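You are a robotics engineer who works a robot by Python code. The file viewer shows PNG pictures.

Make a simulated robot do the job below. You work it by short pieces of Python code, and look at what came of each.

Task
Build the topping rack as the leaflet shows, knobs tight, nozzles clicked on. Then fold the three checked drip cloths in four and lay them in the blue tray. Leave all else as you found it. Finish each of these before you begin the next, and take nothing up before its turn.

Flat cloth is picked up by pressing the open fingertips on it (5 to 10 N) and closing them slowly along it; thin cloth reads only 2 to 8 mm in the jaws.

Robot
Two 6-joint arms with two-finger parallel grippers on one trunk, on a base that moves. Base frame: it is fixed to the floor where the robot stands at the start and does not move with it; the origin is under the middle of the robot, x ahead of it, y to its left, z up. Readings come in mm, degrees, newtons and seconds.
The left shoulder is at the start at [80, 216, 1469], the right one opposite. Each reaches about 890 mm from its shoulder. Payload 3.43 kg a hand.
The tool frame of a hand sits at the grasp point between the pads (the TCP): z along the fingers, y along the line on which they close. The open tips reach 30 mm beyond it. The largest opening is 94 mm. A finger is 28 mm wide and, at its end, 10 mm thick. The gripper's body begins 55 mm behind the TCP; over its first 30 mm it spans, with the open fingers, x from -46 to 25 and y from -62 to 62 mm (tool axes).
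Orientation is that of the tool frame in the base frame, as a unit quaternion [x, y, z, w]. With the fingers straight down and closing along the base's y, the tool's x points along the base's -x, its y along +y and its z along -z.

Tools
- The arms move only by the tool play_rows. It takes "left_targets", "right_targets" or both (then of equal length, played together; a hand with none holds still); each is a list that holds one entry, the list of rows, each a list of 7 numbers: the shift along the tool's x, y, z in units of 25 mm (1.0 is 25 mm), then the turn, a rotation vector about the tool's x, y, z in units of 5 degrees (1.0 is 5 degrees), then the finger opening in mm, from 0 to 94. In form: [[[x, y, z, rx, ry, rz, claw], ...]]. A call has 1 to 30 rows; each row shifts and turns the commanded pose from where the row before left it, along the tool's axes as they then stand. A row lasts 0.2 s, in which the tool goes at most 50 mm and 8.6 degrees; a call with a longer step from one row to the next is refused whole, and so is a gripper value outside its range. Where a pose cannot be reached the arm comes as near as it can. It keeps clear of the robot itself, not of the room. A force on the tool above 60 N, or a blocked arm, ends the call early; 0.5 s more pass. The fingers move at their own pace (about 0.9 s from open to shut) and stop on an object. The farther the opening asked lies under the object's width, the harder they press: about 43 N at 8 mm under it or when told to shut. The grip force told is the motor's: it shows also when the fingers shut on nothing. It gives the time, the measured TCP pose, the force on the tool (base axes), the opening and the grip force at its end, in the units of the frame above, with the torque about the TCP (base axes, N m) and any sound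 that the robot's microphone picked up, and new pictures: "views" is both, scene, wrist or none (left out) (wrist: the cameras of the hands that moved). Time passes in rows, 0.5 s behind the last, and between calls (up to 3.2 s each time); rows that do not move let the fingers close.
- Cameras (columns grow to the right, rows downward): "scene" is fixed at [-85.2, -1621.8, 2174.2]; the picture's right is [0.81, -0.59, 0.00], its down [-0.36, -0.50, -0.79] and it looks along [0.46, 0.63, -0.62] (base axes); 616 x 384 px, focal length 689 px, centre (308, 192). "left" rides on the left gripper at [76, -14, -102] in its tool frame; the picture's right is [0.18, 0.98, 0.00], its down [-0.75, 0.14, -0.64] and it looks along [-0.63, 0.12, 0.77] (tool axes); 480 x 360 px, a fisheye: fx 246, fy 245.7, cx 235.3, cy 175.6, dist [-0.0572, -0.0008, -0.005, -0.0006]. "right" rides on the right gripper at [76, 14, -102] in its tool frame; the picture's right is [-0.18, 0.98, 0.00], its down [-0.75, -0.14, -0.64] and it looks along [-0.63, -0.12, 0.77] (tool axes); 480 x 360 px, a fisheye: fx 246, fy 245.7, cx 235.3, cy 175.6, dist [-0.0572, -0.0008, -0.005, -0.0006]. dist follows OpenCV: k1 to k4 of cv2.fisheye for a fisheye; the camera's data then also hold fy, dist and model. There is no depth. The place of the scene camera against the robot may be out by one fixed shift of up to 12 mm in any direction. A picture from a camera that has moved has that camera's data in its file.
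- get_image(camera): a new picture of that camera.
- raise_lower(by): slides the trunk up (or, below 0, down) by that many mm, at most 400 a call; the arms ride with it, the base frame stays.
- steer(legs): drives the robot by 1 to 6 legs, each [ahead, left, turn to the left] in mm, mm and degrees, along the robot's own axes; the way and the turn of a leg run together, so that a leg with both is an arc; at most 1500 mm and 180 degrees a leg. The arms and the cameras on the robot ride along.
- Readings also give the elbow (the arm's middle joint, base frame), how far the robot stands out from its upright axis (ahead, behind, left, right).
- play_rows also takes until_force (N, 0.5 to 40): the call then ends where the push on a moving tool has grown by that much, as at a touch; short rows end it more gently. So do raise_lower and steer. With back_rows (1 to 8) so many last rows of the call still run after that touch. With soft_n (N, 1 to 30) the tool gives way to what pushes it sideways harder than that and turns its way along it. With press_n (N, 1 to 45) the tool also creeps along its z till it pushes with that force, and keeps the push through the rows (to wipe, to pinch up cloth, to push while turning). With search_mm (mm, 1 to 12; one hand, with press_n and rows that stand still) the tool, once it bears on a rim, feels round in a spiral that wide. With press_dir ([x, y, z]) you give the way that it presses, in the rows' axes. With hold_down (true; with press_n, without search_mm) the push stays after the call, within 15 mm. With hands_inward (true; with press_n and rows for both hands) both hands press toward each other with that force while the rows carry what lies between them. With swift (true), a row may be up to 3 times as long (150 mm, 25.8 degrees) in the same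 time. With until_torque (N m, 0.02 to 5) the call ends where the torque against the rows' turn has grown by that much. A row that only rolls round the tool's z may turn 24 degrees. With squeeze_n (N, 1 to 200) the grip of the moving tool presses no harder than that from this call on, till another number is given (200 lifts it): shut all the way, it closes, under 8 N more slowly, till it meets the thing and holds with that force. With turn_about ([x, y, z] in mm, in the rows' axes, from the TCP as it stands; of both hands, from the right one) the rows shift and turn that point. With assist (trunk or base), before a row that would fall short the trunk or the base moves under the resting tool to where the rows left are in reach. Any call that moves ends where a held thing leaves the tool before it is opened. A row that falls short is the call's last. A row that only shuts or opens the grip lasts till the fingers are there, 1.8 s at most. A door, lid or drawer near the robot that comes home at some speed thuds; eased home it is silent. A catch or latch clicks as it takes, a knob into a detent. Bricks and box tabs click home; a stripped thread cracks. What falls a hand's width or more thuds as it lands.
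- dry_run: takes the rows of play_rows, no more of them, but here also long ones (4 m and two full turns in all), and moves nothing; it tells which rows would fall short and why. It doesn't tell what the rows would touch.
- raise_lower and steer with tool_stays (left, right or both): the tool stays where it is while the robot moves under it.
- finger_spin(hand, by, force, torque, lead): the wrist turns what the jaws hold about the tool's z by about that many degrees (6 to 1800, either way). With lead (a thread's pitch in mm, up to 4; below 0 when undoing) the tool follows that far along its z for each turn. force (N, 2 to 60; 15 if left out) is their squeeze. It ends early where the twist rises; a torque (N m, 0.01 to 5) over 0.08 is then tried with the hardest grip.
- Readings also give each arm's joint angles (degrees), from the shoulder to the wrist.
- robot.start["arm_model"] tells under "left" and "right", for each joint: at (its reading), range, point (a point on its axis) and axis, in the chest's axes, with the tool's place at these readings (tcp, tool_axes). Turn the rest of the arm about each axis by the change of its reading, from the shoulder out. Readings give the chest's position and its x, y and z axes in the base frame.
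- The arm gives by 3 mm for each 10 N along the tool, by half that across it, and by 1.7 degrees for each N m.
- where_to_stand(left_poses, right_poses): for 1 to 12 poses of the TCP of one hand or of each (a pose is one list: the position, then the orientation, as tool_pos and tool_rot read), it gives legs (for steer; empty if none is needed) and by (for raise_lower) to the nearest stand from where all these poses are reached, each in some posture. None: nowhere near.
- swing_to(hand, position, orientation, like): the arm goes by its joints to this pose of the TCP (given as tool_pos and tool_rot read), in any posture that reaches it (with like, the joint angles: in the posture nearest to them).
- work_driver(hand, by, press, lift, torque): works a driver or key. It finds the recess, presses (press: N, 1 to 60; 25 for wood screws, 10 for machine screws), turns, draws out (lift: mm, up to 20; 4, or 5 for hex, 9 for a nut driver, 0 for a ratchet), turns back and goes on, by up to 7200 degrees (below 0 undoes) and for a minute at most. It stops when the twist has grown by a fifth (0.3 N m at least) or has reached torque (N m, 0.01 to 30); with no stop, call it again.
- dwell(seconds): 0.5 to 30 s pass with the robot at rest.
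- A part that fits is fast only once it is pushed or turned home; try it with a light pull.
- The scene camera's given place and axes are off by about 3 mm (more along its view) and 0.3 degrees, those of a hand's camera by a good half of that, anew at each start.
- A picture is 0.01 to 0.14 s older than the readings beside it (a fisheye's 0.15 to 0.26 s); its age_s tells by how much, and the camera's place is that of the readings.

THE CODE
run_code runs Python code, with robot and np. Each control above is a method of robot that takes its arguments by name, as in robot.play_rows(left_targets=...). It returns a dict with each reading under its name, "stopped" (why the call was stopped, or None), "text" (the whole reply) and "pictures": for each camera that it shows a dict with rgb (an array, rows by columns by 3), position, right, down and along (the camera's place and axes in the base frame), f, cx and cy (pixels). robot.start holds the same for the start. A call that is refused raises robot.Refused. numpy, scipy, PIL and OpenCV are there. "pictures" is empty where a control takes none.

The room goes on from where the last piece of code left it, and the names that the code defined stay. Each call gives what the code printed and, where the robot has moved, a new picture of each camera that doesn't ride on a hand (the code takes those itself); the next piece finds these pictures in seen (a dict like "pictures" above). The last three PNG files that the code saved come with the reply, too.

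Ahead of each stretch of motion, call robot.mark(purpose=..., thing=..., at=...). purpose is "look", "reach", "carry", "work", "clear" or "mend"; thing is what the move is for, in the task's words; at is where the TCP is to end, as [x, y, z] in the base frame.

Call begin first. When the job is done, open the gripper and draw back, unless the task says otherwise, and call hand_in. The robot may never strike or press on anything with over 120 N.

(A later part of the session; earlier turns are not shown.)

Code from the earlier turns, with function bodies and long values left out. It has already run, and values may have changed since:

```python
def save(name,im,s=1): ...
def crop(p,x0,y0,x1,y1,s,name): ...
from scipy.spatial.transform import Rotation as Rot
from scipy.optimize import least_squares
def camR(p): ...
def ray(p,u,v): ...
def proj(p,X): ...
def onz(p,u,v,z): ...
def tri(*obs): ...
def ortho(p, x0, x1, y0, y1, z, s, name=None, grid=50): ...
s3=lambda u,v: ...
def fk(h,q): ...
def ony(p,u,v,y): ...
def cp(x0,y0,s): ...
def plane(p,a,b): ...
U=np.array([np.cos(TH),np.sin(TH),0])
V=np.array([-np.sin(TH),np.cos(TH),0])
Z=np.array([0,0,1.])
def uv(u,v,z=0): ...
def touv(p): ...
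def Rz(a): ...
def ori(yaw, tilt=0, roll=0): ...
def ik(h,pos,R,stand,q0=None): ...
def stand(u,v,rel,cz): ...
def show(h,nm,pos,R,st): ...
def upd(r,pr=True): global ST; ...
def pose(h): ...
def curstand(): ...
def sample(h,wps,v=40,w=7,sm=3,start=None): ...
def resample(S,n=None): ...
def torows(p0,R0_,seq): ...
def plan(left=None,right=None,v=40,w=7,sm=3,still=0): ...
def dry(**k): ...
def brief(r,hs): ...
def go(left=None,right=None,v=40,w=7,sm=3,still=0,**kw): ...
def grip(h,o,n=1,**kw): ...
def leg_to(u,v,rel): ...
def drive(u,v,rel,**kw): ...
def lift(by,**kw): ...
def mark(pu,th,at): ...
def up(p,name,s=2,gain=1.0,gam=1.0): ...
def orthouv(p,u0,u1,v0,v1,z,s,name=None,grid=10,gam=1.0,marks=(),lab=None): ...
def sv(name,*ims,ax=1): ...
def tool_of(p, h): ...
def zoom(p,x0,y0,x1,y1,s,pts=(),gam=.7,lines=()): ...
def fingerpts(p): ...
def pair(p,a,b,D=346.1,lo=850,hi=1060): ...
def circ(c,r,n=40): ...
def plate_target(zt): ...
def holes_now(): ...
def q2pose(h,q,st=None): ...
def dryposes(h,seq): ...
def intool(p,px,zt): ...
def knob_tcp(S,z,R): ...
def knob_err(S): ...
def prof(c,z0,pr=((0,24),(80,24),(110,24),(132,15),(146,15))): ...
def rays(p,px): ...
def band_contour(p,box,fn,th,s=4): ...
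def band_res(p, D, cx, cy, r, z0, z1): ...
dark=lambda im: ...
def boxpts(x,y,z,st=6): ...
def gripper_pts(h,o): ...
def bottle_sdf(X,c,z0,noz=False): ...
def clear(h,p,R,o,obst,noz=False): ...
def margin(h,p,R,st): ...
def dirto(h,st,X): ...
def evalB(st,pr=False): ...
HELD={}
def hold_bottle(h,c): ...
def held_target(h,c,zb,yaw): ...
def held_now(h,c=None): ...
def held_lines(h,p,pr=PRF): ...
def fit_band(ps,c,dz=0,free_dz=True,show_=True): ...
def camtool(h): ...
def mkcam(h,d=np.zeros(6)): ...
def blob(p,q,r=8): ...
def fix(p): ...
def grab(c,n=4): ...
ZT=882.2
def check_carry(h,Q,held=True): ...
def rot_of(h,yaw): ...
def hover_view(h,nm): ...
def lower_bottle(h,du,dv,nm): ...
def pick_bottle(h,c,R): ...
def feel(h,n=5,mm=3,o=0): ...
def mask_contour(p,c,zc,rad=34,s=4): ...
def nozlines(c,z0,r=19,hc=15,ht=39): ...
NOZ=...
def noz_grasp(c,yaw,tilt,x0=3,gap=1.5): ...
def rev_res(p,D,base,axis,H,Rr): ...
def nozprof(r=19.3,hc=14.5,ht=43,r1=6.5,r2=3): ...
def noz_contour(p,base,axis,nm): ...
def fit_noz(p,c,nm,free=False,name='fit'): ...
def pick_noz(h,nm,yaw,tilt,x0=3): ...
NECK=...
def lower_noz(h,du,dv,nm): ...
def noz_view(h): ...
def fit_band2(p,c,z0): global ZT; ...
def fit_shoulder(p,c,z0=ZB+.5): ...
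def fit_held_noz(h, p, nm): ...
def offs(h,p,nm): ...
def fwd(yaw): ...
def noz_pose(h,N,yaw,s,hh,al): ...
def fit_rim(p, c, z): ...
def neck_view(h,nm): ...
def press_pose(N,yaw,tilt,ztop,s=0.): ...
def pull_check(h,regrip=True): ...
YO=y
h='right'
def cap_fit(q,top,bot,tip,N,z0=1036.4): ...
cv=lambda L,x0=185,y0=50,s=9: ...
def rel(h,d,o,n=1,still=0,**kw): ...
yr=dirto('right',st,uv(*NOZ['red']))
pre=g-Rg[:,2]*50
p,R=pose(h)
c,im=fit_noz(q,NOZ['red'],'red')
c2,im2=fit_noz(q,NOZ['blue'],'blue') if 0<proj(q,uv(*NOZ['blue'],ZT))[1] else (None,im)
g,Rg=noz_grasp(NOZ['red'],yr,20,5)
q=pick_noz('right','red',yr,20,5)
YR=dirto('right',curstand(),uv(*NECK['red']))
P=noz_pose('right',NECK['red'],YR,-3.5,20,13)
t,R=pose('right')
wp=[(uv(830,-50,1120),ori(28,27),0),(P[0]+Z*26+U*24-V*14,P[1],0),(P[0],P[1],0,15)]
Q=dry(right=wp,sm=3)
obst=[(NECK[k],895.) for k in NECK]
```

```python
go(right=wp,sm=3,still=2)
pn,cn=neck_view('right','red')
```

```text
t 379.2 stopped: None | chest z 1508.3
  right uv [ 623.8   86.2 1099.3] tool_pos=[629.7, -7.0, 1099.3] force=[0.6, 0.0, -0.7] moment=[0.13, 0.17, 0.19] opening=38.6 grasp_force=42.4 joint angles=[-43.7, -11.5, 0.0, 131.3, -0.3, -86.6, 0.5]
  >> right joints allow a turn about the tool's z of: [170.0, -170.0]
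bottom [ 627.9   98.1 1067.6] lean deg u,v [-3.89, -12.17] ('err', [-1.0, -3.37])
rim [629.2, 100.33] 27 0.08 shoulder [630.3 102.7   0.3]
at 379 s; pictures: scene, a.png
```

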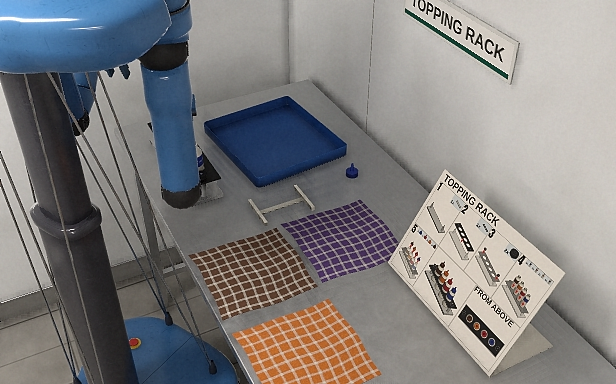

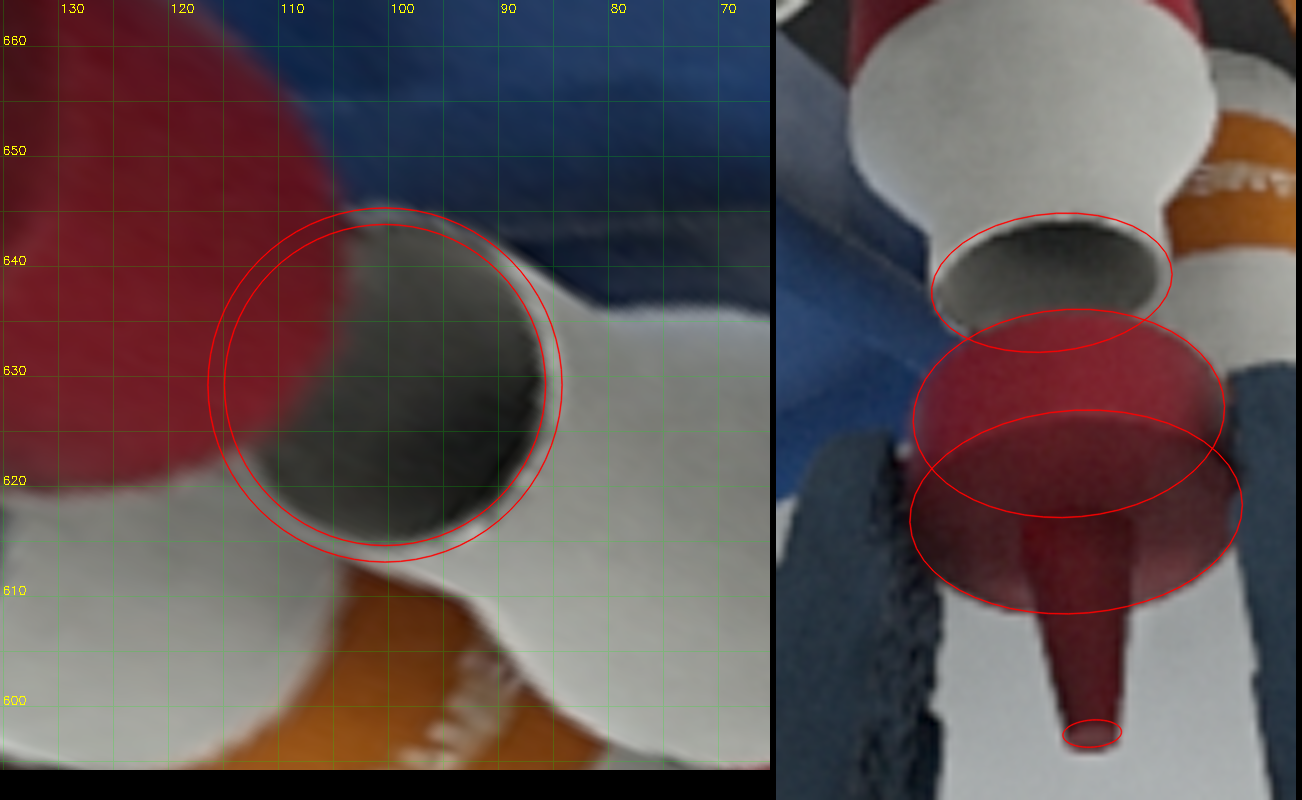

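```python
N=np.array([629.6,101.3]); Y=YR
a=noz_pose(h,N,Y,-4,8,13); b=noz_pose(h,N,Y,-4,-3,13)
mark('work','red nozzle',b[0])
go(right=[(*a,0,8),(*b,0,4)],sm=1,until_force=5)
held_now(h,N); q=noz_view(h)
```

```text
t 380.9 stopped: stopped in row 5 (right hand): the force on the tool changed by as much as was asked; the commanded pose now lies on the row's line, as far along as the tool got | chest z 1508.2
  right uv [ 624.5   86.8 1080.6] tool_pos=[630.5, -6.5, 1080.6] force=[-0.2, 1.1, 0.7] moment=[-0.1, 0.16, 0.11] opening=38.6 grasp_force=42.3 joint angles=[-43.8, -12.9, 0.0, 128.7, -0.5, -82.4, -0.2]
  >> right joints allow a turn about the tool's z of: [170.0, -170.0] | stopped in row 5 (right hand): the force on the tool changed by as much as was asked; the commanded pose now lies on the row's line, as far along as the tool got
bottom [ 628.9   98.9 1049. ] lean deg u,v [-4.44, -12.45] ('err', [-0.72, -2.38])
at 381 s; pictures: scene, a.png
```

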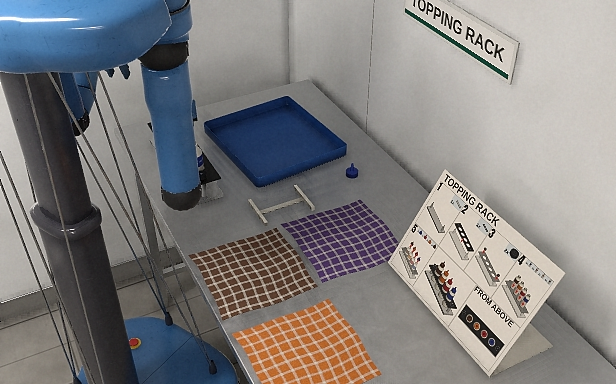

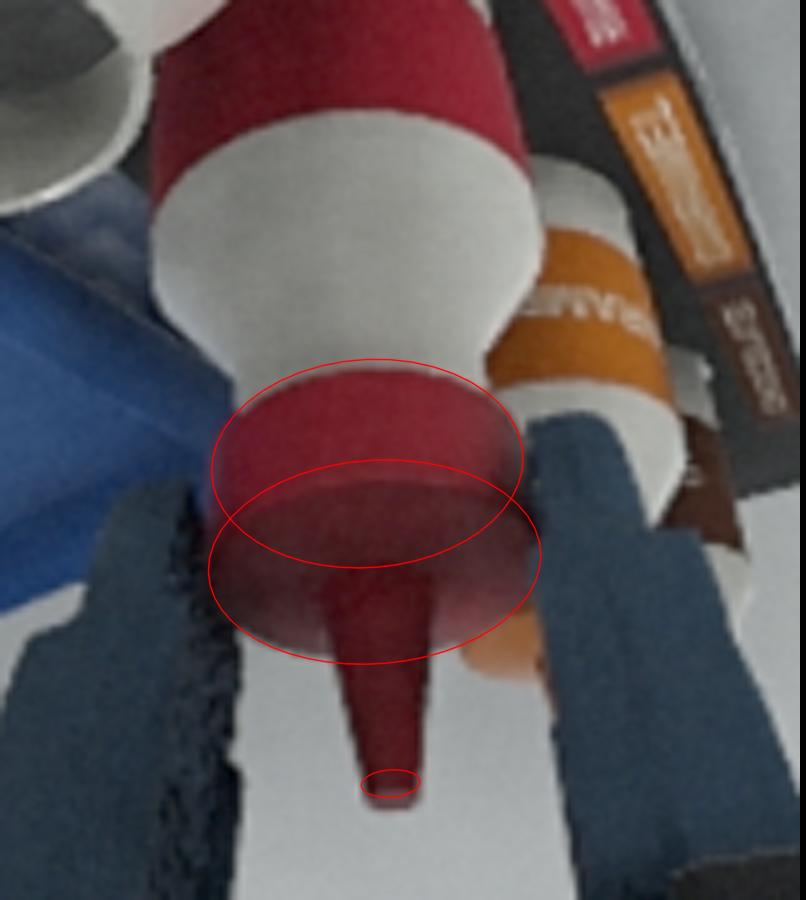

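```python
q=grab(h,8)
def prof(p,x0=232,x1=242):
    g=p['flo'][95:200,x0:x1].mean(1); return g
a_=prof(pn); b_=prof(q)
import matplotlib; 
sv('a',zoom(pn,195,90,280,200,8,gam=.6),zoom(q,195,90,280,200,8,gam=.6))
print(fit_shoulder(q,N)[0])
```

```text
Traceback (most recent call last):
  File "code126", line 5, in <module>
    import matplotlib;
    ^^^^^^^^^^^^^^^^^
ModuleNotFoundError: No module named 'matplotlib'
at 381 s; pictures: none, as the robot has not moved
```

```python
sv('a',zoom(pn,195,90,280,200,8,gam=.6),zoom(q,195,90,280,200,8,gam=.6))
print(fit_shoulder(q,N)[0])
```

```text
[630.6 103.1   0.1]
at 381 s; pictures: a.png
```

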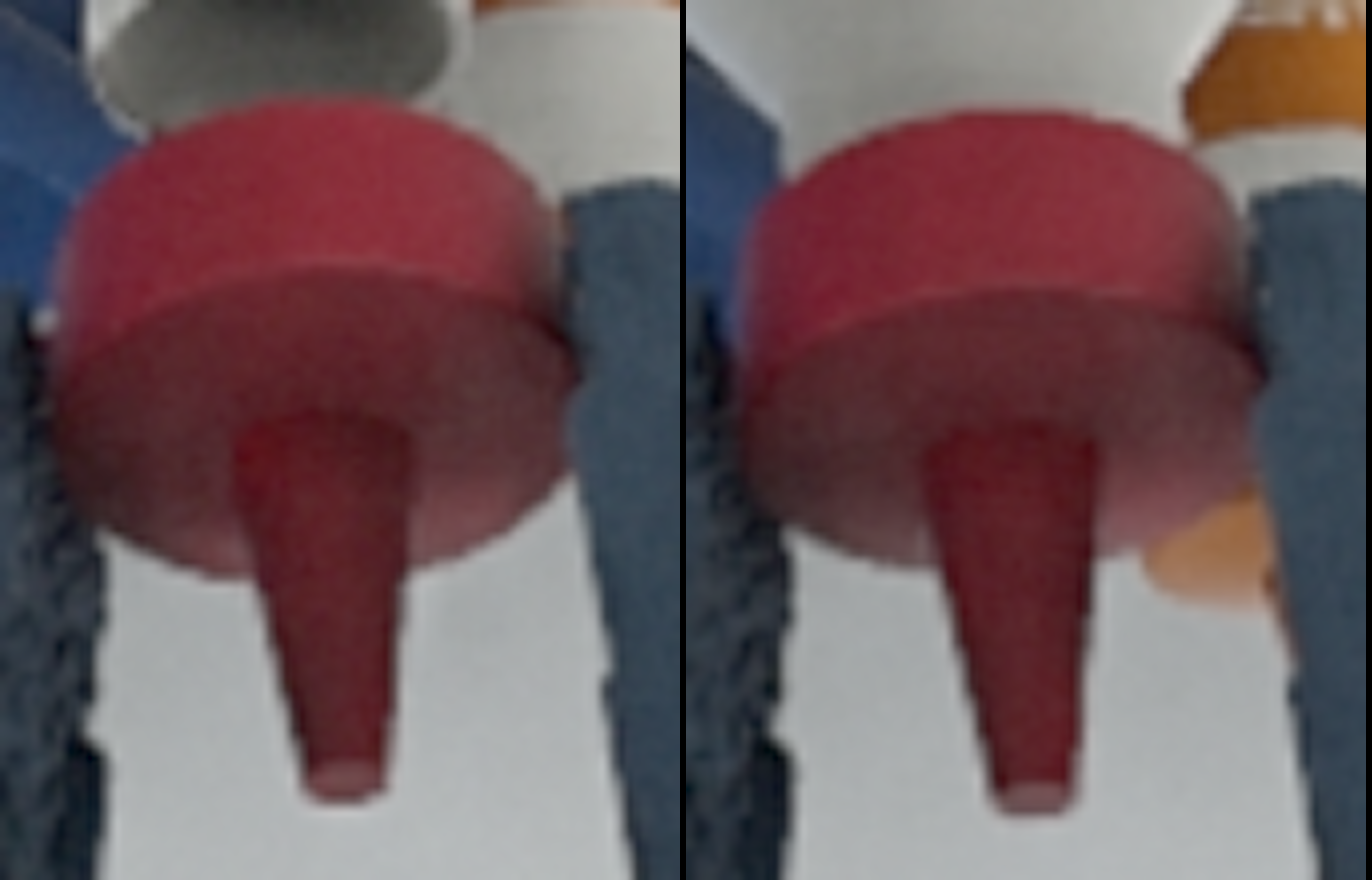

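```python
t,R=pose(h); BT,AX,R0_=HELD[h]
def feat(x):
    Rr=Rot.from_rotvec([0,np.radians(x[2]),0]).as_matrix(); ax=Rr@AX; b=BT+[x[0],0,x[1]]
    bk=np.cross([0,1,0],ax); bk*=np.sign(bk[0])
    P_=np.array([b+19*bk,b+16*ax+19*bk,b+16*ax-19*bk,b+43*ax]); return proj(q,t+P_@R.T)[:,1]
d=np.array([11,23,-12,16])/8
s=least_squares(lambda x:feat(x)-feat([0,0,0])-d,[0,0,0]); print(s.x,s.fun)
Rr=Rot.from_rotvec([0,np.radians(s.x[2]),0]).as_matrix()
HELD[h]=(BT+[s.x[0],0,s.x[1]],Rr@AX,R0_@Rr.T); print(HELD[h][2]@HELD[h][1]); held_now(h,N)
for a in ((-5,5,13),(0.4,-14,0)):
    P=noz_pose(h,N,Y,*a); print(touv(P[0]), np.degrees(np.arccos(-P[1][2,2]))); show(h,'',*P,curstand())
```

```text
[0.2 0.3 4.3] [-0.1  0.1  0.1 -0.1]
[0. 0. 1.]
bottom [ 628.9   98.9 1048.6] lean deg u,v [-3.12, -8.45] ('err', [-0.72, -2.41])
[ 623.1   82.3 1081. ] 37.45777016600262
               right [-43.8 -16.  129.7  -0.3 -76.3   0.1] err 0.0 elbow uv [ 486.6 -325.7 1149.8]
[ 627.1   94.4 1064.6] 24.458168766571365
               right [-43.7  -7.  123.2  -0.3 -91.7   0. ] err 0.0 elbow uv [ 504.5 -271.7 1144.2]
at 381 s; pictures: none, as the robot has not moved
```

```python
a=noz_pose(h,N,Y,-5.6,5.6,13); b=noz_pose(h,N,Y,-5.6,-3,13)
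obst=[(NECK[k],895.) for k in NECK if k!='red']; print(clear(h,*b,38,obst,False))
mark('work','red nozzle',b[0])
go(right=[(*a,0,3),(*b,0,3)],sm=1,w=3,until_force=5)
held_now(h,N); q=noz_view(h)
```

```text
33.39346946818799
t 382.4 stopped: None | chest z 1508.3
  right uv [ 622.7   80.3 1075.3] tool_pos=[627.7, -12.6, 1075.3] force=[-0.3, 0.5, 1.9] moment=[0.17, -0.05, 0.21] opening=38.6 grasp_force=43.5 joint angles=[-43.4, -16.6, 0.0, 129.1, 0.2, -75.1, -0.3]
  >> right joints allow a turn about the tool's z of: [170.0, -170.0]
bottom [ 627.4   94.6 1044.3] lean deg u,v [-3.87, -12.32] ('err', [-2.17, -6.69])
at 382 s; pictures: scene, a.png
```

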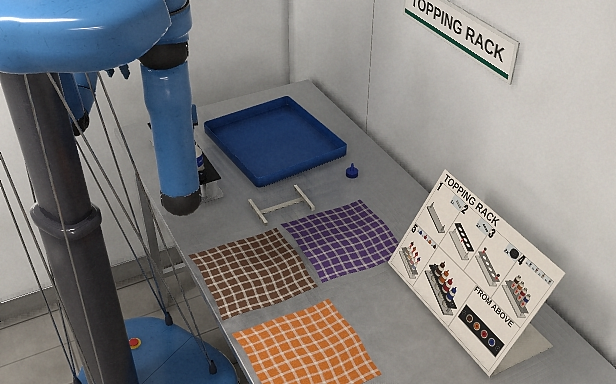

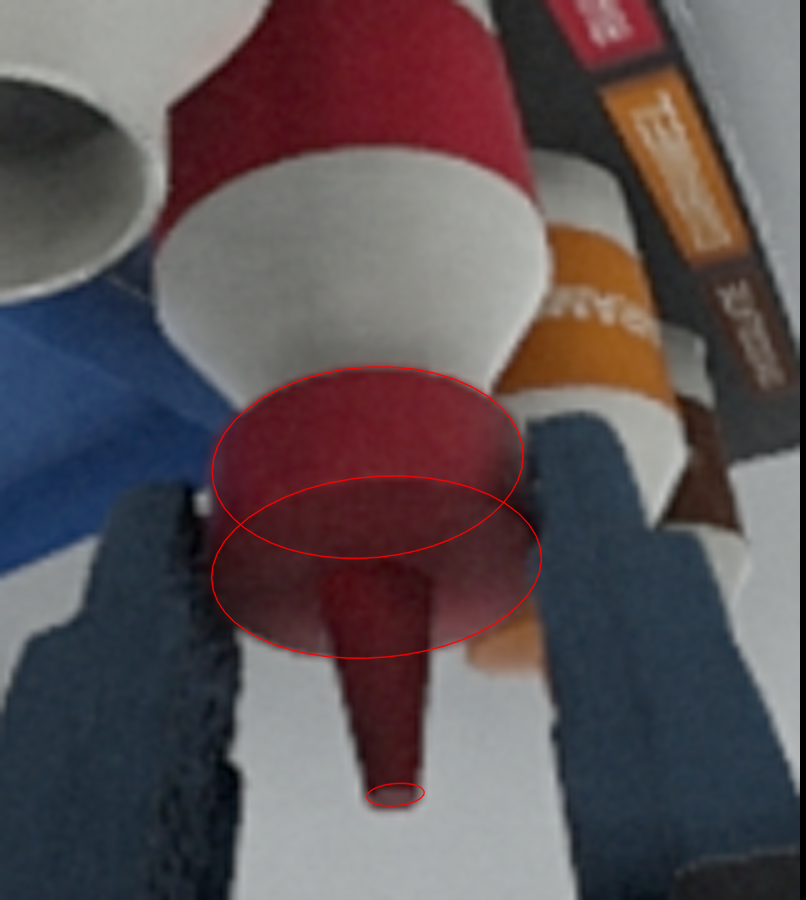

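```python
W=[noz_pose(h,N,Y,*a) for a in ((1.0,0.2,13),(0.7,-3.4,0),(0.3,-13,0))]
go(right=[(*W[0],0,3),(*W[1],0,4),(*W[2],0,3)],w=3,sm=1,until_force=8)
held_now(h,N); q=noz_view(h)
```

```text
t 385.3 stopped: stopped in row 11 (right hand): the force on the tool changed by as much as was asked; the commanded pose now lies on the row's line, as far along as the tool got | chest z 1508.2
  right uv [ 627.    95.5 1069. ] tool_pos=[634.2, 1.8, 1069.0] force=[-0.5, -1.3, 1.1] moment=[0.18, -0.02, 0.19] opening=38.6 grasp_force=42.8 joint angles=[-43.9, -6.4, 0.0, 123.6, -0.5, -92.9, 0.3]
  >> right joints allow a turn about the tool's z of: [170.0, -170.0] | stopped in row 11 (right hand): the force on the tool changed by as much as was asked; the commanded pose now lies on the row's line, as far along as the tool got
bottom [ 629.5  102.6 1035.4] lean deg u,v [0.05, 0.28] ('err', [-0.06, 1.3])
at 385 s; pictures: scene, a.png
```

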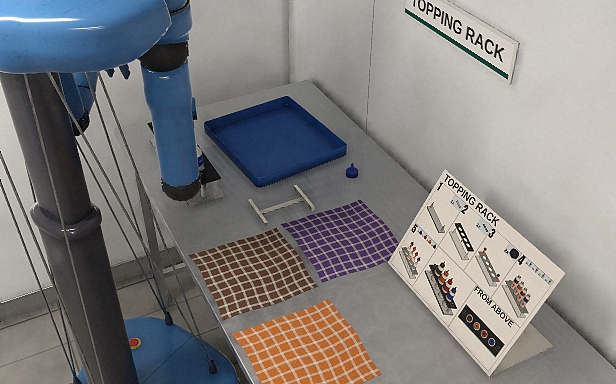

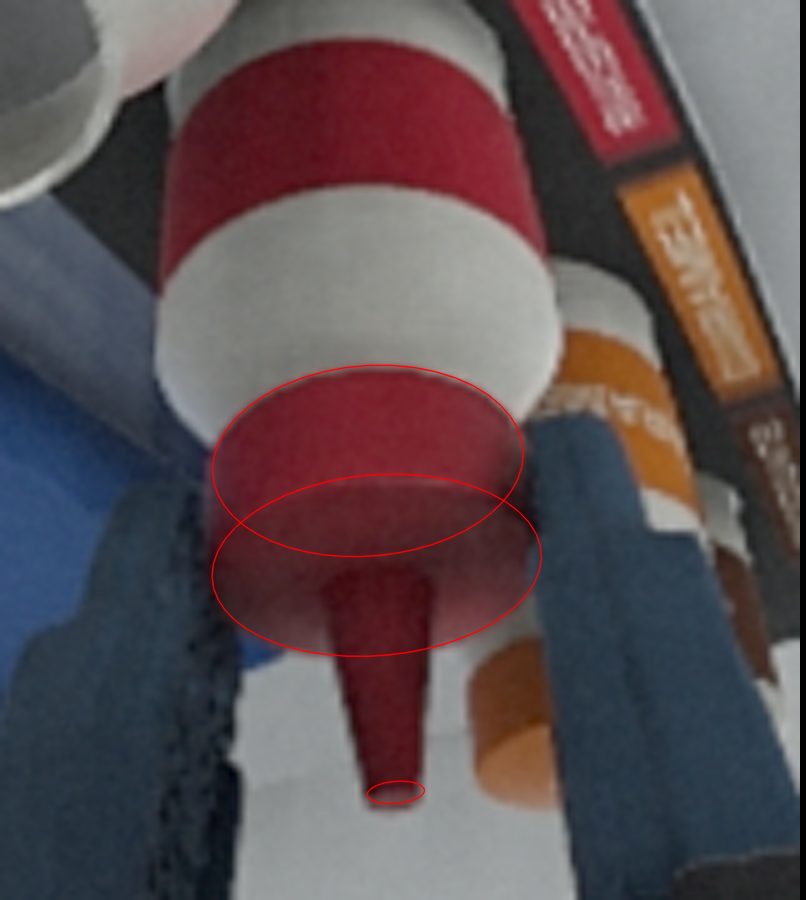

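```python
N=np.array([629.2,99.6])
PP=press_pose(N,Y,14,1052+7,-1.5)
mark('work','red nozzle',PP[0]-Z*10)
grip(h,48,n=1)
go(right=[(PP[0]-Z*2,PP[1],48,10),(PP[0],PP[1],18,3)],sm=1,still=1)
q=grab(h,6); sv('a',zoom(q,185,50,275,150,9,gam=.8,lines=nozlines(N,1036.)))
print(fit_shoulder(q,N)[0])
```

```text
t 386.1 stopped: None | chest z 1508.3
  right uv [ 626.7   94.9 1068.2] tool_pos=[633.8, 1.2, 1068.2] force=[0.5, 0.5, -0.8] moment=[-0.07, 0.01, 0.16] opening=48.6 grasp_force=0.1 joint angles=[-43.9, -6.6, 0.0, 123.6, -0.5, -92.8, 0.3]
  >> right joints allow a turn about the tool's z of: [170.0, -170.0]
t 387.2 stopped: None | chest z 1508.3
  right uv [ 631.3  103.9 1091.4] tool_pos=[639.7, 9.5, 1091.4] force=[-0.8, 0.2, -1.5] moment=[-0.1, -0.06, 0.07] opening=17.6 grasp_force=0.1 joint angles=[-43.4, 2.4, 0.0, 120.7, 0.1, -108.8, 0.0]
  >> right joints allow a turn about the tool's z of: [170.0, -170.0]
[629.  102.6   0.3]
at 387 s; pictures: scene, a.png
```

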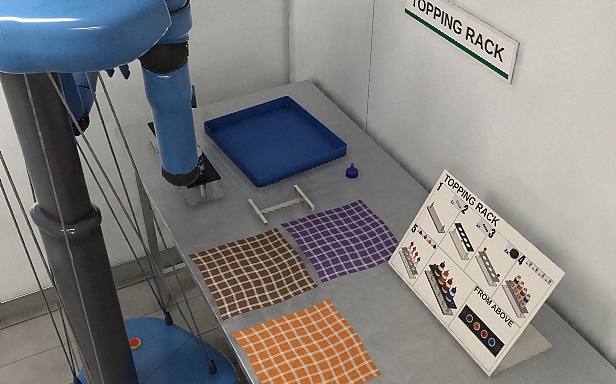

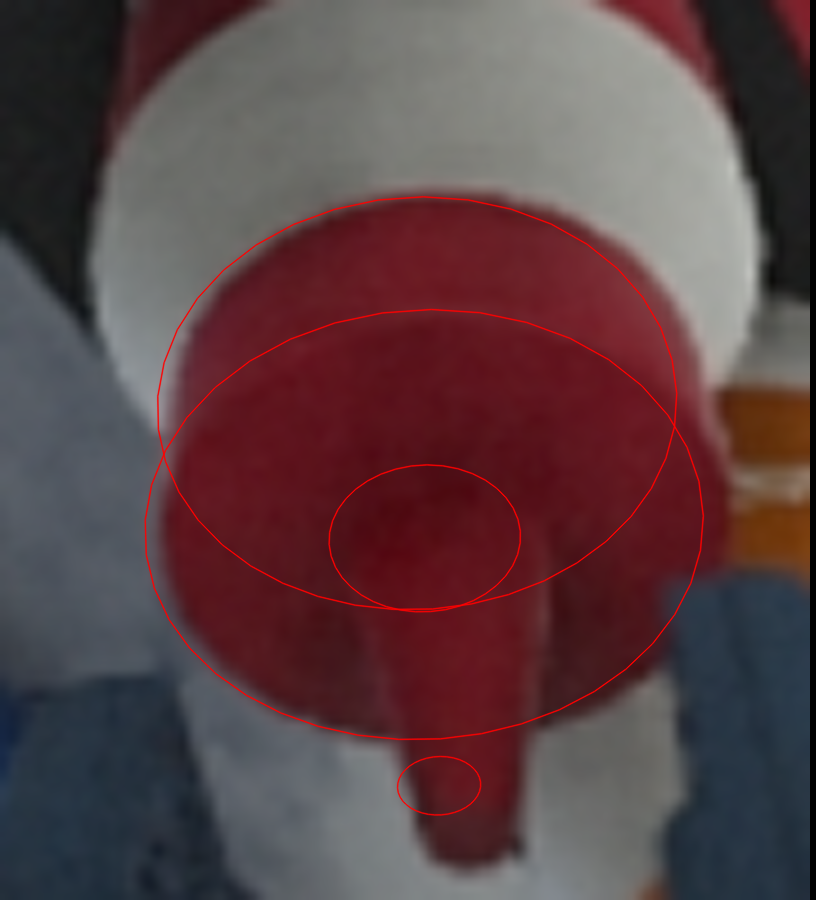

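```python
N=np.array([627.9,100.2]); NECK['red']=N
PP=press_pose(N,Y,14,1052,-1.5)
mark('work','red nozzle',PP[0]-Z*2)
r=go(right=[(PP[0]+Z*3.5,PP[1],18,3),(PP[0]-Z*20,PP[1],18,2.5)],sm=1,until_force=40)
q=grab(h,4); sv('a',zoom(q,160,10,320,210,4,lines=nozlines(N,1034.4)))
```

```text
t 389.7 stopped: None | chest z 1508.6
  right uv [ 628.6  105.1 1080.9] tool_pos=[637.2, 11.0, 1080.9] force=[0.1, 0.0, 36.9] moment=[-0.26, 0.13, 0.12] opening=17.4 grasp_force=0.1 joint angles=[-43.5, 1.9, 0.0, 119.0, 0.2, -106.5, -0.3]
  >> right joints allow a turn about the tool's z of: [170.0, -170.0] | heard: snap
at 390 s; pictures: scene, a.png
```

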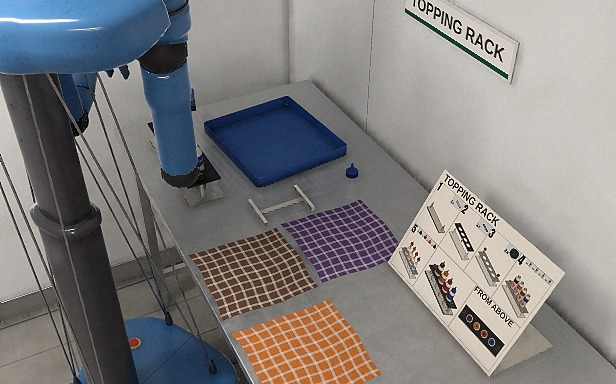

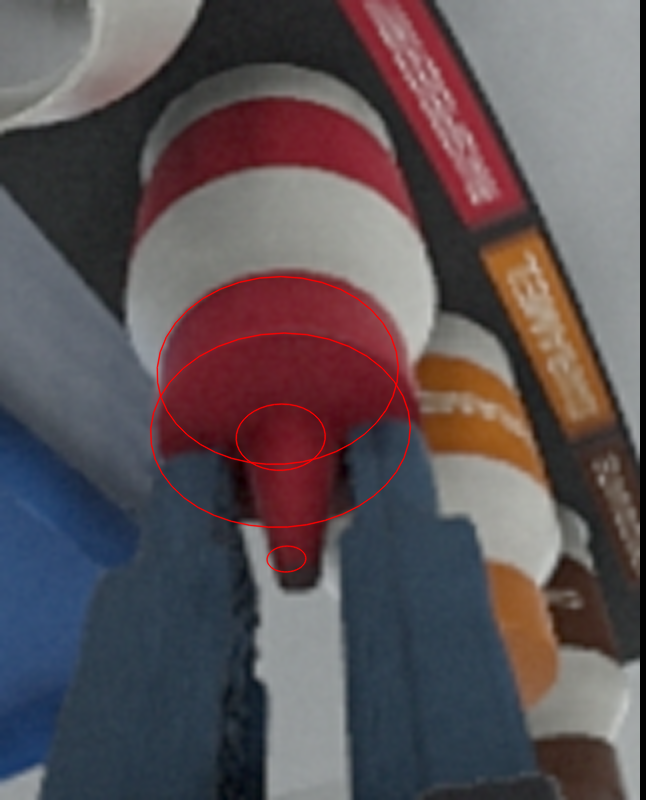

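```python
mark('work','red nozzle',pose(h)[0]+Z*6)
rel(h,Z*17.5,18,n=2)
grip(h,0,n=2,squeeze_n=14)
a=grab(h,3); p0=pose(h)[0]
rel(h,Z*6,0,n=2,still=2)
b=grab(h,3); print('rose',pose(h)[0][2]-p0[2])
sv('a',zoom(a,160,10,320,210,4),zoom(b,160,10,320,210,4))
st=curstand(); yb=dirto('right',st,uv(*NOZ['blue'])); g,Rg=noz_grasp(NOZ['blue'],yb,20,5); show(h,'blue',g,Rg,st)
```

```text
t 390.8 stopped: None | chest z 1508.2
  right uv [ 629.4  104.9 1082.2] tool_pos=[638.0, 10.7, 1082.2] force=[-0.3, -0.3, -0.4] moment=[0.19, -0.01, -0.02] opening=17.6 grasp_force=0.1 joint angles=[-43.6, 2.1, 0.0, 119.3, 0.2, -107.6, -0.2]
  >> right joints allow a turn about the tool's z of: [170.0, -170.0]
t 392.0 stopped: None | chest z 1508.3
  right uv [ 629.2  104.3 1082.3] tool_pos=[637.7, 10.2, 1082.3] force=[-0.3, -0.5, -0.5] moment=[0.12, -0.04, 0.0] opening=12.5 grasp_force=13.7 joint angles=[-43.6, 2.0, 0.0, 119.4, 0.2, -107.7, -0.2]
  >> right joints allow a turn about the tool's z of: [170.0, -170.0]
t 392.9 stopped: None | chest z 1508.3
  right uv [ 629.5  104.5 1087.8] tool_pos=[638.0, 10.3, 1087.8] force=[-1.0, -0.4, -0.4] moment=[0.01, -0.2, -0.17] opening=12.5 grasp_force=13.6 joint angles=[-43.5, 2.4, 0.0, 120.0, 0.2, -108.7, -0.2]
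  >> right joints allow a turn about the tool's z of: [170.0, -170.0]
rose 5.5
blue           right [ 15.5  30.3  47.2  -0.  -57.5   0. ] err 0.0 elbow uv [ 716.  -219.4 1214.2]
at 393 s; pictures: scene, a.png
```

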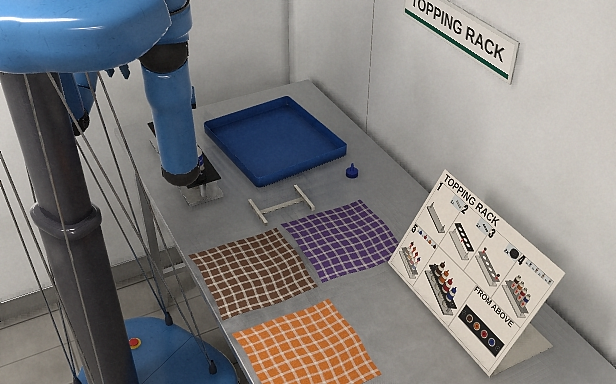

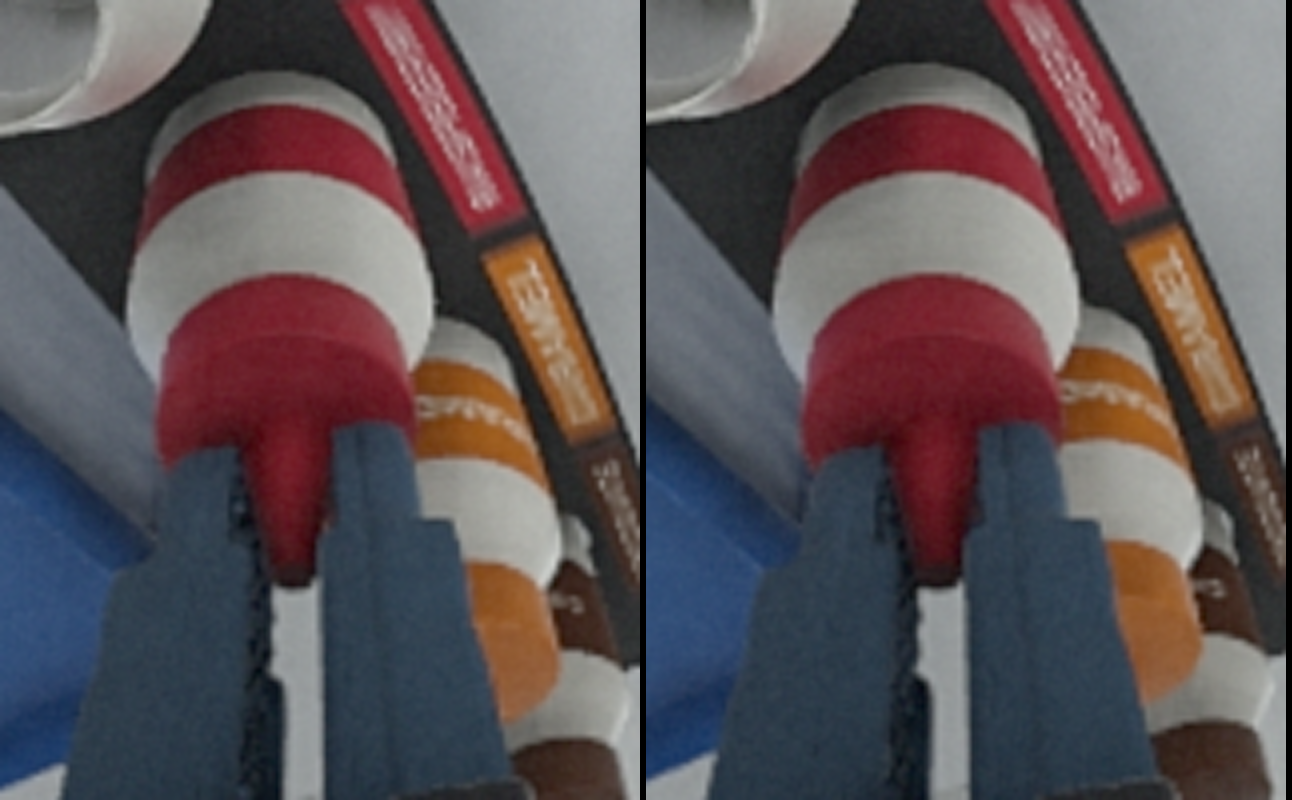

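```python
mark('work','red nozzle',pose(h)[0]-Z*6)
rel(h,-Z*6,0,n=2)
mark('clear','red nozzle',pose(h)[0]+Z*36)
grip(h,36,n=1)
pre=g-Rg[:,2]*50
p,R=pose(h)
wp=[(p+Z*44,ori(Y,19),45,14),(uv(760,30,1130),ori(40,20),58),(pre+Z*50-U*35,Rg,58),(pre,Rg,58,25)]
Q=dry(right=wp,sm=3)
obst=[(NECK[k],895.) for k in NECK]
cl=[round(float(clear('right',a[0],a[1],a[2],obst,True)),1) for a in Q['right'][:10]]; print(cl)
```

```text
t 393.6 stopped: None | chest z 1508.3
  right uv [ 629.3  104.3 1082.2] tool_pos=[637.8, 10.1, 1082.2] force=[-0.3, -0.2, 2.3] moment=[0.0, -0.07, 0.26] opening=12.5 grasp_force=13.6 joint angles=[-43.6, 2.0, 0.0, 119.4, 0.3, -107.6, -0.2]
  >> right joints allow a turn about the tool's z of: [170.0, -170.0]
t 394.3 stopped: None | chest z 1508.3
  right uv [ 629.4  104.3 1082. ] tool_pos=[637.9, 10.1, 1082.0] force=[-0.1, 0.0, 1.2] moment=[-0.03, -0.1, 0.18] opening=35.5 grasp_force=0.0 joint angles=[-43.5, 2.0, 0.0, 119.4, 0.3, -107.6, -0.2]
  >> right joints allow a turn about the tool's z of: [170.0, -170.0]
rows 20
every row is in reach
[7.5, 15.1, 18.2, 18.6, 20.6, 39.8, 74.5, 97.5, 119.5, 141.1]
at 394 s; pictures: scene
```

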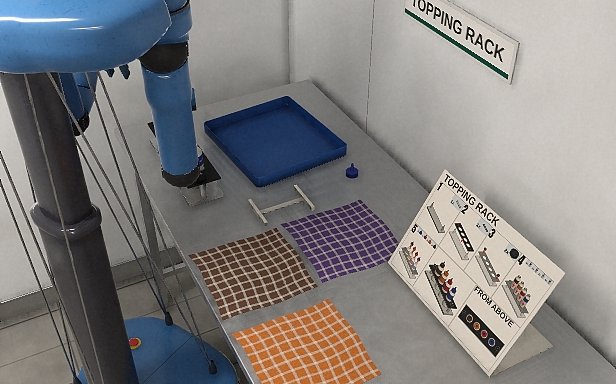

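```python
mark('reach','blue nozzle',pre)
go(right=wp,sm=3,still=1)
q=grab('right',6); q=grab('right',6); c,im=fit_noz(q,NOZ['blue'],'blue'); sv('a',im,zoom(q,0,0,480,360,2))
```

```text
t 399.1 stopped: None | chest z 1508.3
  right uv [1062.8 -145.   966. ] tool_pos=[1029.7, -300.5, 966.0] force=[-1.2, 0.9, 0.0] moment=[-0.1, -0.2, 0.13] opening=58.0 grasp_force=0.0 joint angles=[15.7, 23.7, 0.0, 67.0, -0.2, -70.5, -0.1]
  >> right joints allow a turn about the tool's z of: [170.0, -170.0]
blue [1082.69, -137.8] res 0.13
at 399 s; pictures: scene, a.png
```

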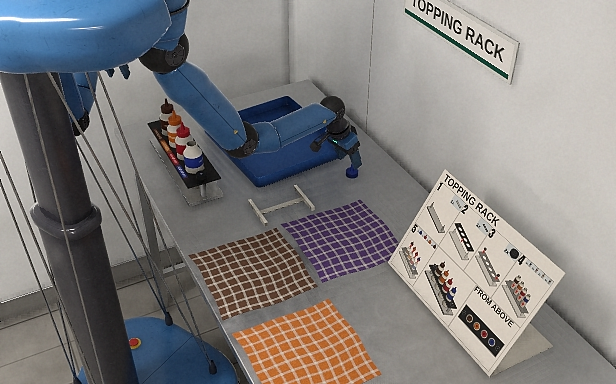

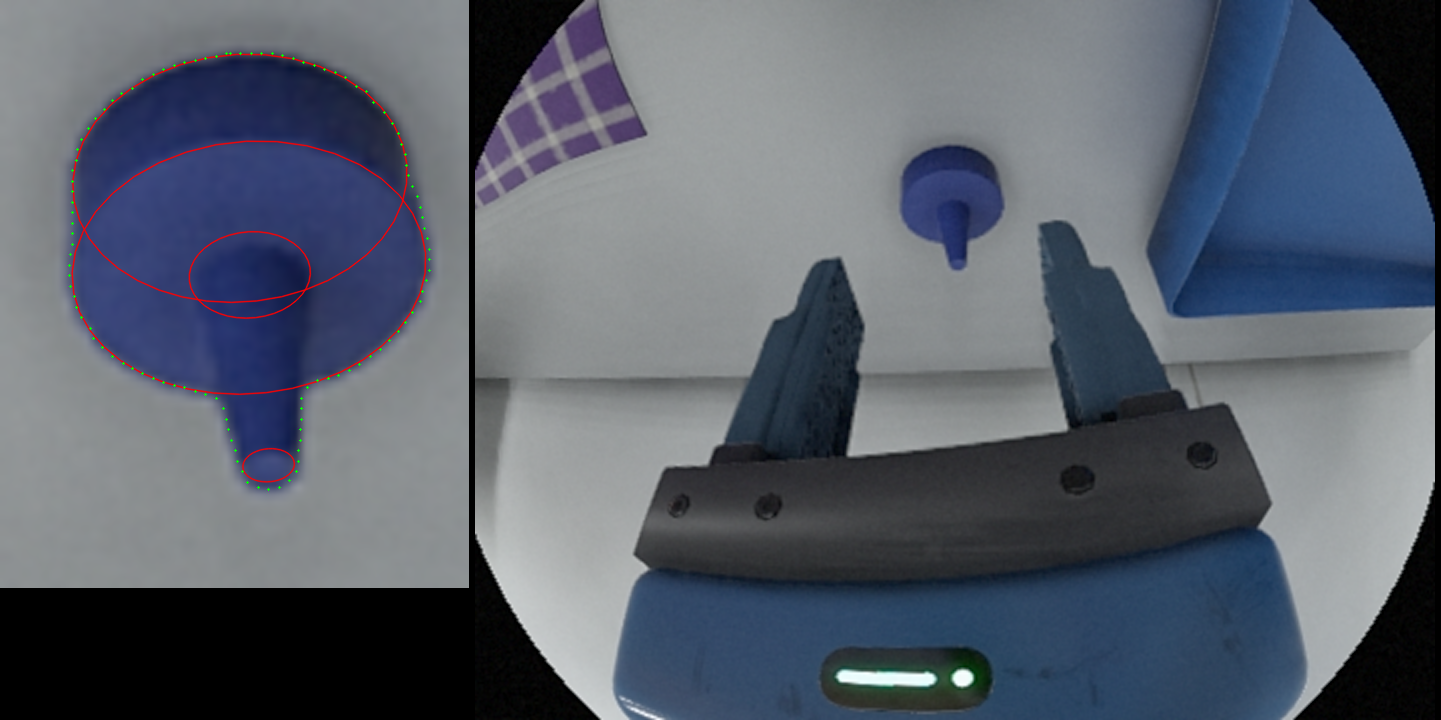

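```python
RB1=q
NOZ['blue']=c
g,Rg=noz_grasp(NOZ['blue'],yb,20,5)
mark('reach','blue nozzle',g)
q=pick_noz('right','blue',yb,20,5)
t,R=pose(h); print(R.T@(uv(*c,ZT)-t))
HELD['right']=(np.array([6.7,0,33.5]),R.T@Z,R.copy())
sv('b',zoom(q,160,30,320,210,5,lines=held_lines(h,q,((0,19),(15.5,19),(42.7,3))),gam=.7))
YB=dirto('right',curstand(),uv(*NECK['blue']))
P=noz_pose('right',NECK['blue'],YB,-4.5,18,13)
wp=[(t+Z*70-U*25,R,0,25),(uv(820,-70,1100),ori(26,27),0),(P[0]+Z*20+U*26-V*14,P[1],0),(P[0],P[1],0,15)]
Q=dry(right=wp,sm=3)
obst=[(NECK[k],895.) for k in NECK]
for a in Q['right'][-8:]: print(touv(a[0]).round(0), round(clear('right',a[0],a[1],38,obst,False),1), touv(a[0]+a[1]@HELD['right'][0]).round(0))
```

```text
t 401.1 stopped: None | chest z 1508.3
  right uv [1077.  -138.2  917. ] tool_pos=[1044.7, -295.9, 917.0] force=[-0.7, 0.3, 0.0] moment=[-0.13, -0.14, 0.26] opening=49.0 grasp_force=0.0 joint angles=[15.4, 29.5, 0.0, 48.7, 0.0, -58.1, 0.6]
  >> right joints allow a turn about the tool's z of: [170.0, -170.0]
t 402.0 stopped: None | chest z 1508.3
  right uv [1077.1 -138.8  917.3] tool_pos=[1044.7, -296.5, 917.3] force=[-0.7, 0.5, 0.0] moment=[-0.11, -0.13, 0.16] opening=38.4 grasp_force=43.6 joint angles=[15.5, 29.4, 0.0, 48.8, 0.0, -58.2, 0.6]
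  >> right joints allow a turn about the tool's z of: [170.0, -170.0]
blue [1057.56, -146.02] res 3.28
in tool [31.3 -3.1 26. ]
[ 6.6 -0.3 34.9]
rows 19
every row is in reach
[ 776.  -53. 1104.] 122.7 [ 784.  -46. 1071.]
[ 741.  -40. 1107.] 90.3 [ 747.  -31. 1074.]
[ 705.  -26. 1110.] 58.4 [ 711.  -17. 1078.]
[ 671.  -13. 1112.] 38.6 [ 676.   -2. 1080.]
[ 646.   -3. 1110.] 34.3 [ 651.    8. 1078.]
[ 633.    3. 1103.] 27.3 [ 637.   15. 1071.]
[ 625.    8. 1097.] 21.9 [ 630.   19. 1065.]
[ 622.    9. 1095.] 20.2 [ 627.   21. 1063.]
at 402 s; pictures: scene, a.png, b.png
```

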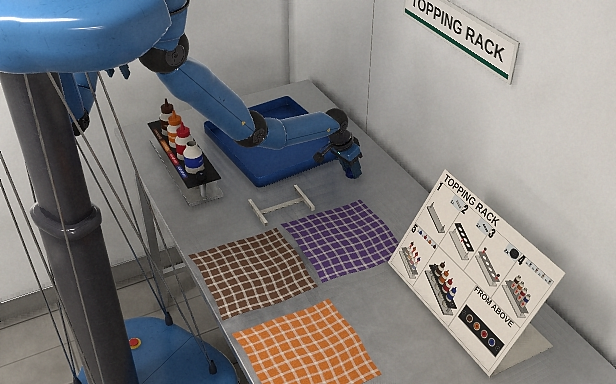

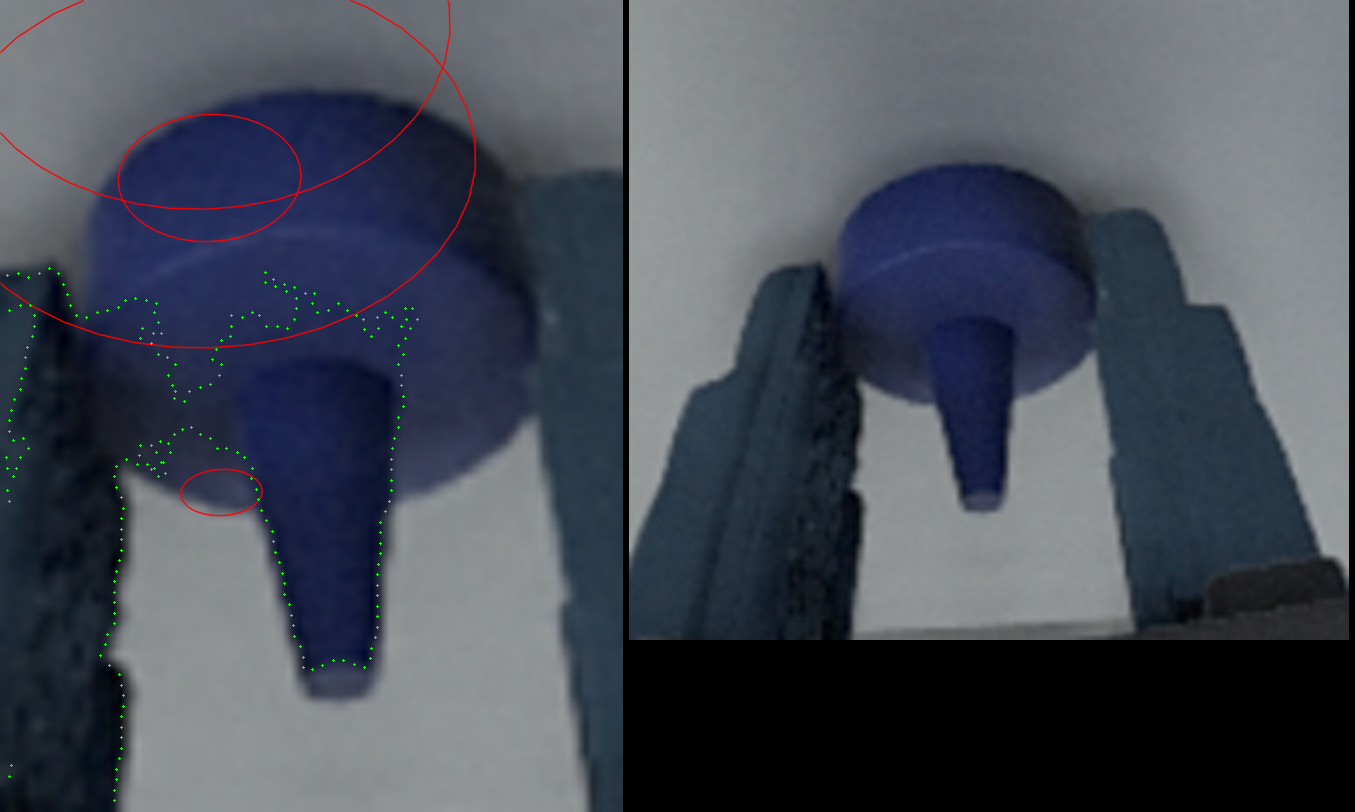

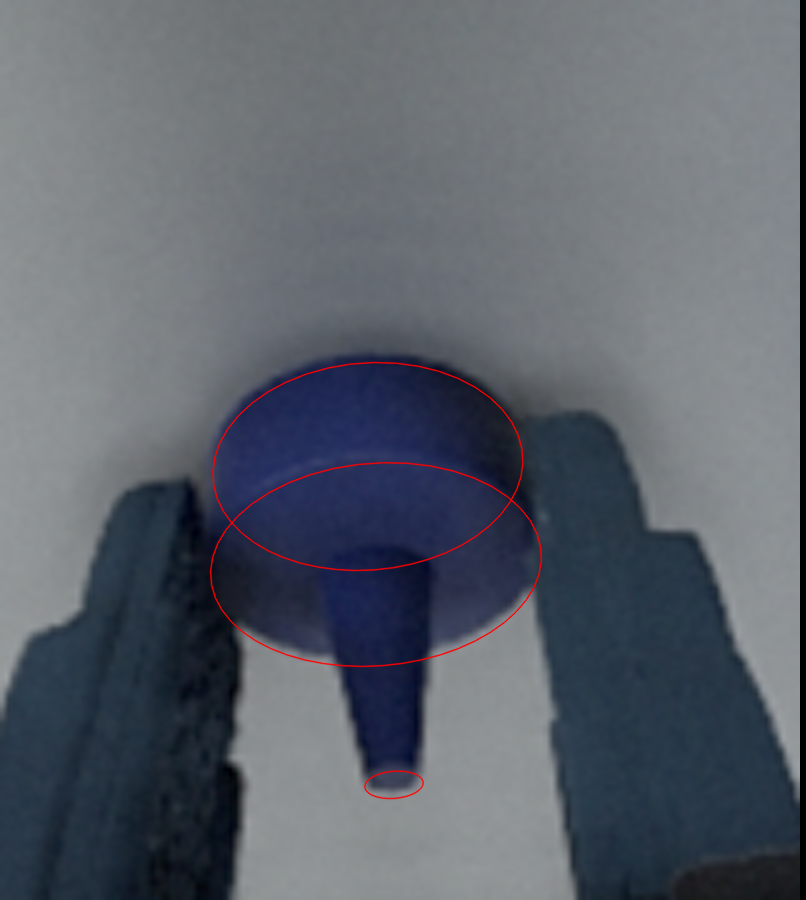

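```python
HELD['right']=(np.array([6.7,0,34.9]),R.T@Z,R.copy())
P=noz_pose('right',NECK['blue'],YB,-4.5,18,13)
wp=[(t+Z*70-U*25,R,0,25),(uv(820,-70,1102),ori(26,27),0),(P[0]+Z*20+U*26-V*14,P[1],0),(P[0],P[1],0,15)]
mark('carry','blue nozzle',P[0])
go(right=wp,sm=3,still=2)
pn,cn=neck_view('right','blue')
```

```text
t 406.4 stopped: None | chest z 1508.3
  right uv [ 621.     8.7 1095.1] tool_pos=[615.5, -83.2, 1095.1] force=[-0.3, 0.6, -1.2] moment=[0.2, -0.03, 0.2] opening=38.4 grasp_force=42.6 joint angles=[-39.3, -24.8, 0.0, 140.2, 0.2, -82.4, 0.3]
  >> right joints allow a turn about the tool's z of: [170.0, -170.0]
bottom [ 626.1   21.2 1062.2] lean deg u,v [-4.93, -12.06] ('err', [-2.32, -3.85])
rim [627.68, 24.48] 27 0.17 shoulder [629.1  26.8   0.3]
at 406 s; pictures: scene, a.png
```

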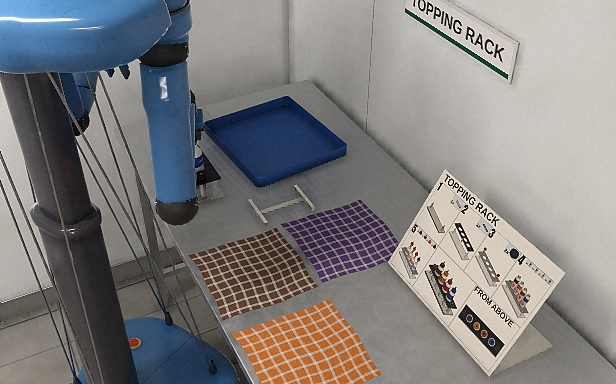

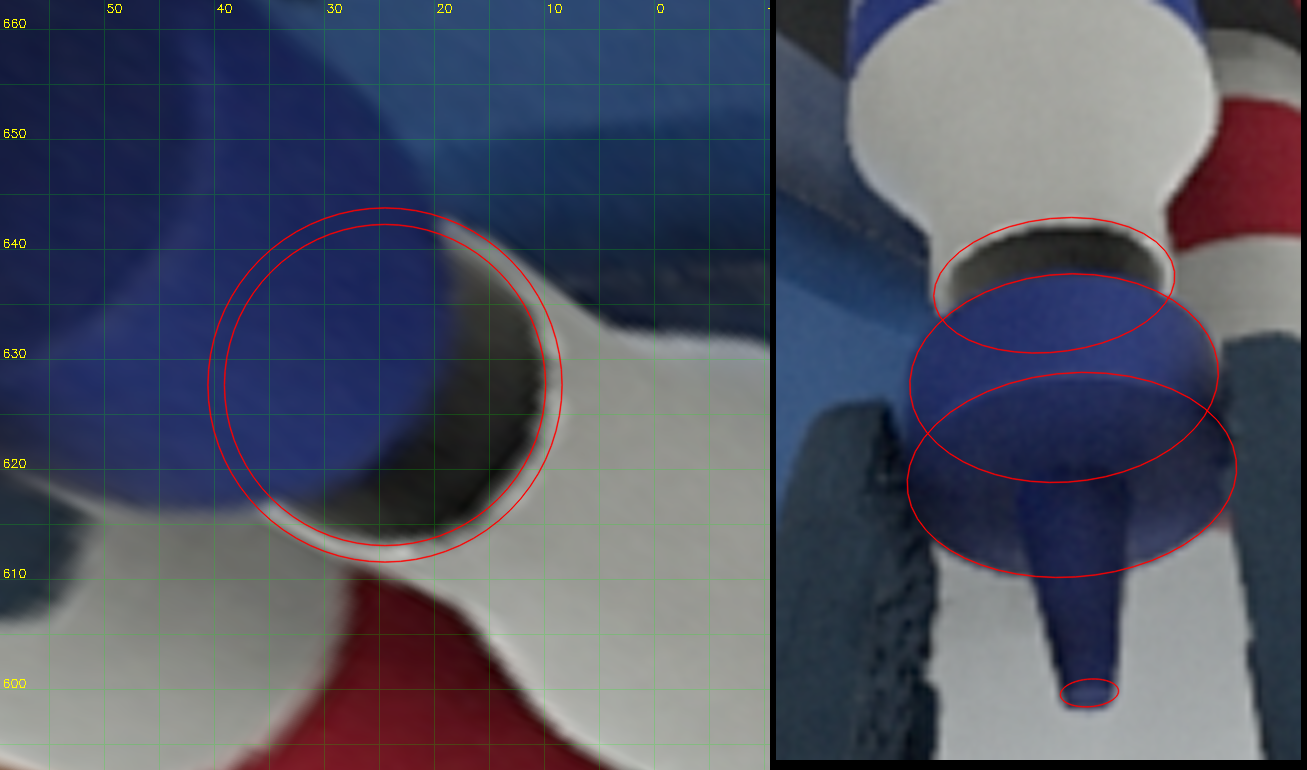

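```python
N=np.array([628.1,25.3]); Y=YB
a=noz_pose(h,N,Y,-5.2,7,13); b=noz_pose(h,N,Y,-5.2,-2.5,13)
mark('work','blue nozzle',b[0])
go(right=[(*a,0,8),(*b,0,4)],sm=1,until_force=5)
held_now(h,N); q=noz_view(h)
```

```text
t 407.6 stopped: None | chest z 1508.3
  right uv [ 621.     8.9 1076. ] tool_pos=[615.5, -83.0, 1076.0] force=[-0.9, 1.3, 2.5] moment=[-0.19, -0.08, 0.2] opening=38.4 grasp_force=43.4 joint angles=[-39.4, -25.9, 0.0, 137.3, 0.0, -78.2, -0.3]
  >> right joints allow a turn about the tool's z of: [170.0, -170.0]
bottom [ 626.2   21.3 1043.1] lean deg u,v [-5.29, -12.01] ('err', [-1.89, -3.96])
at 408 s; pictures: scene, a.png
```

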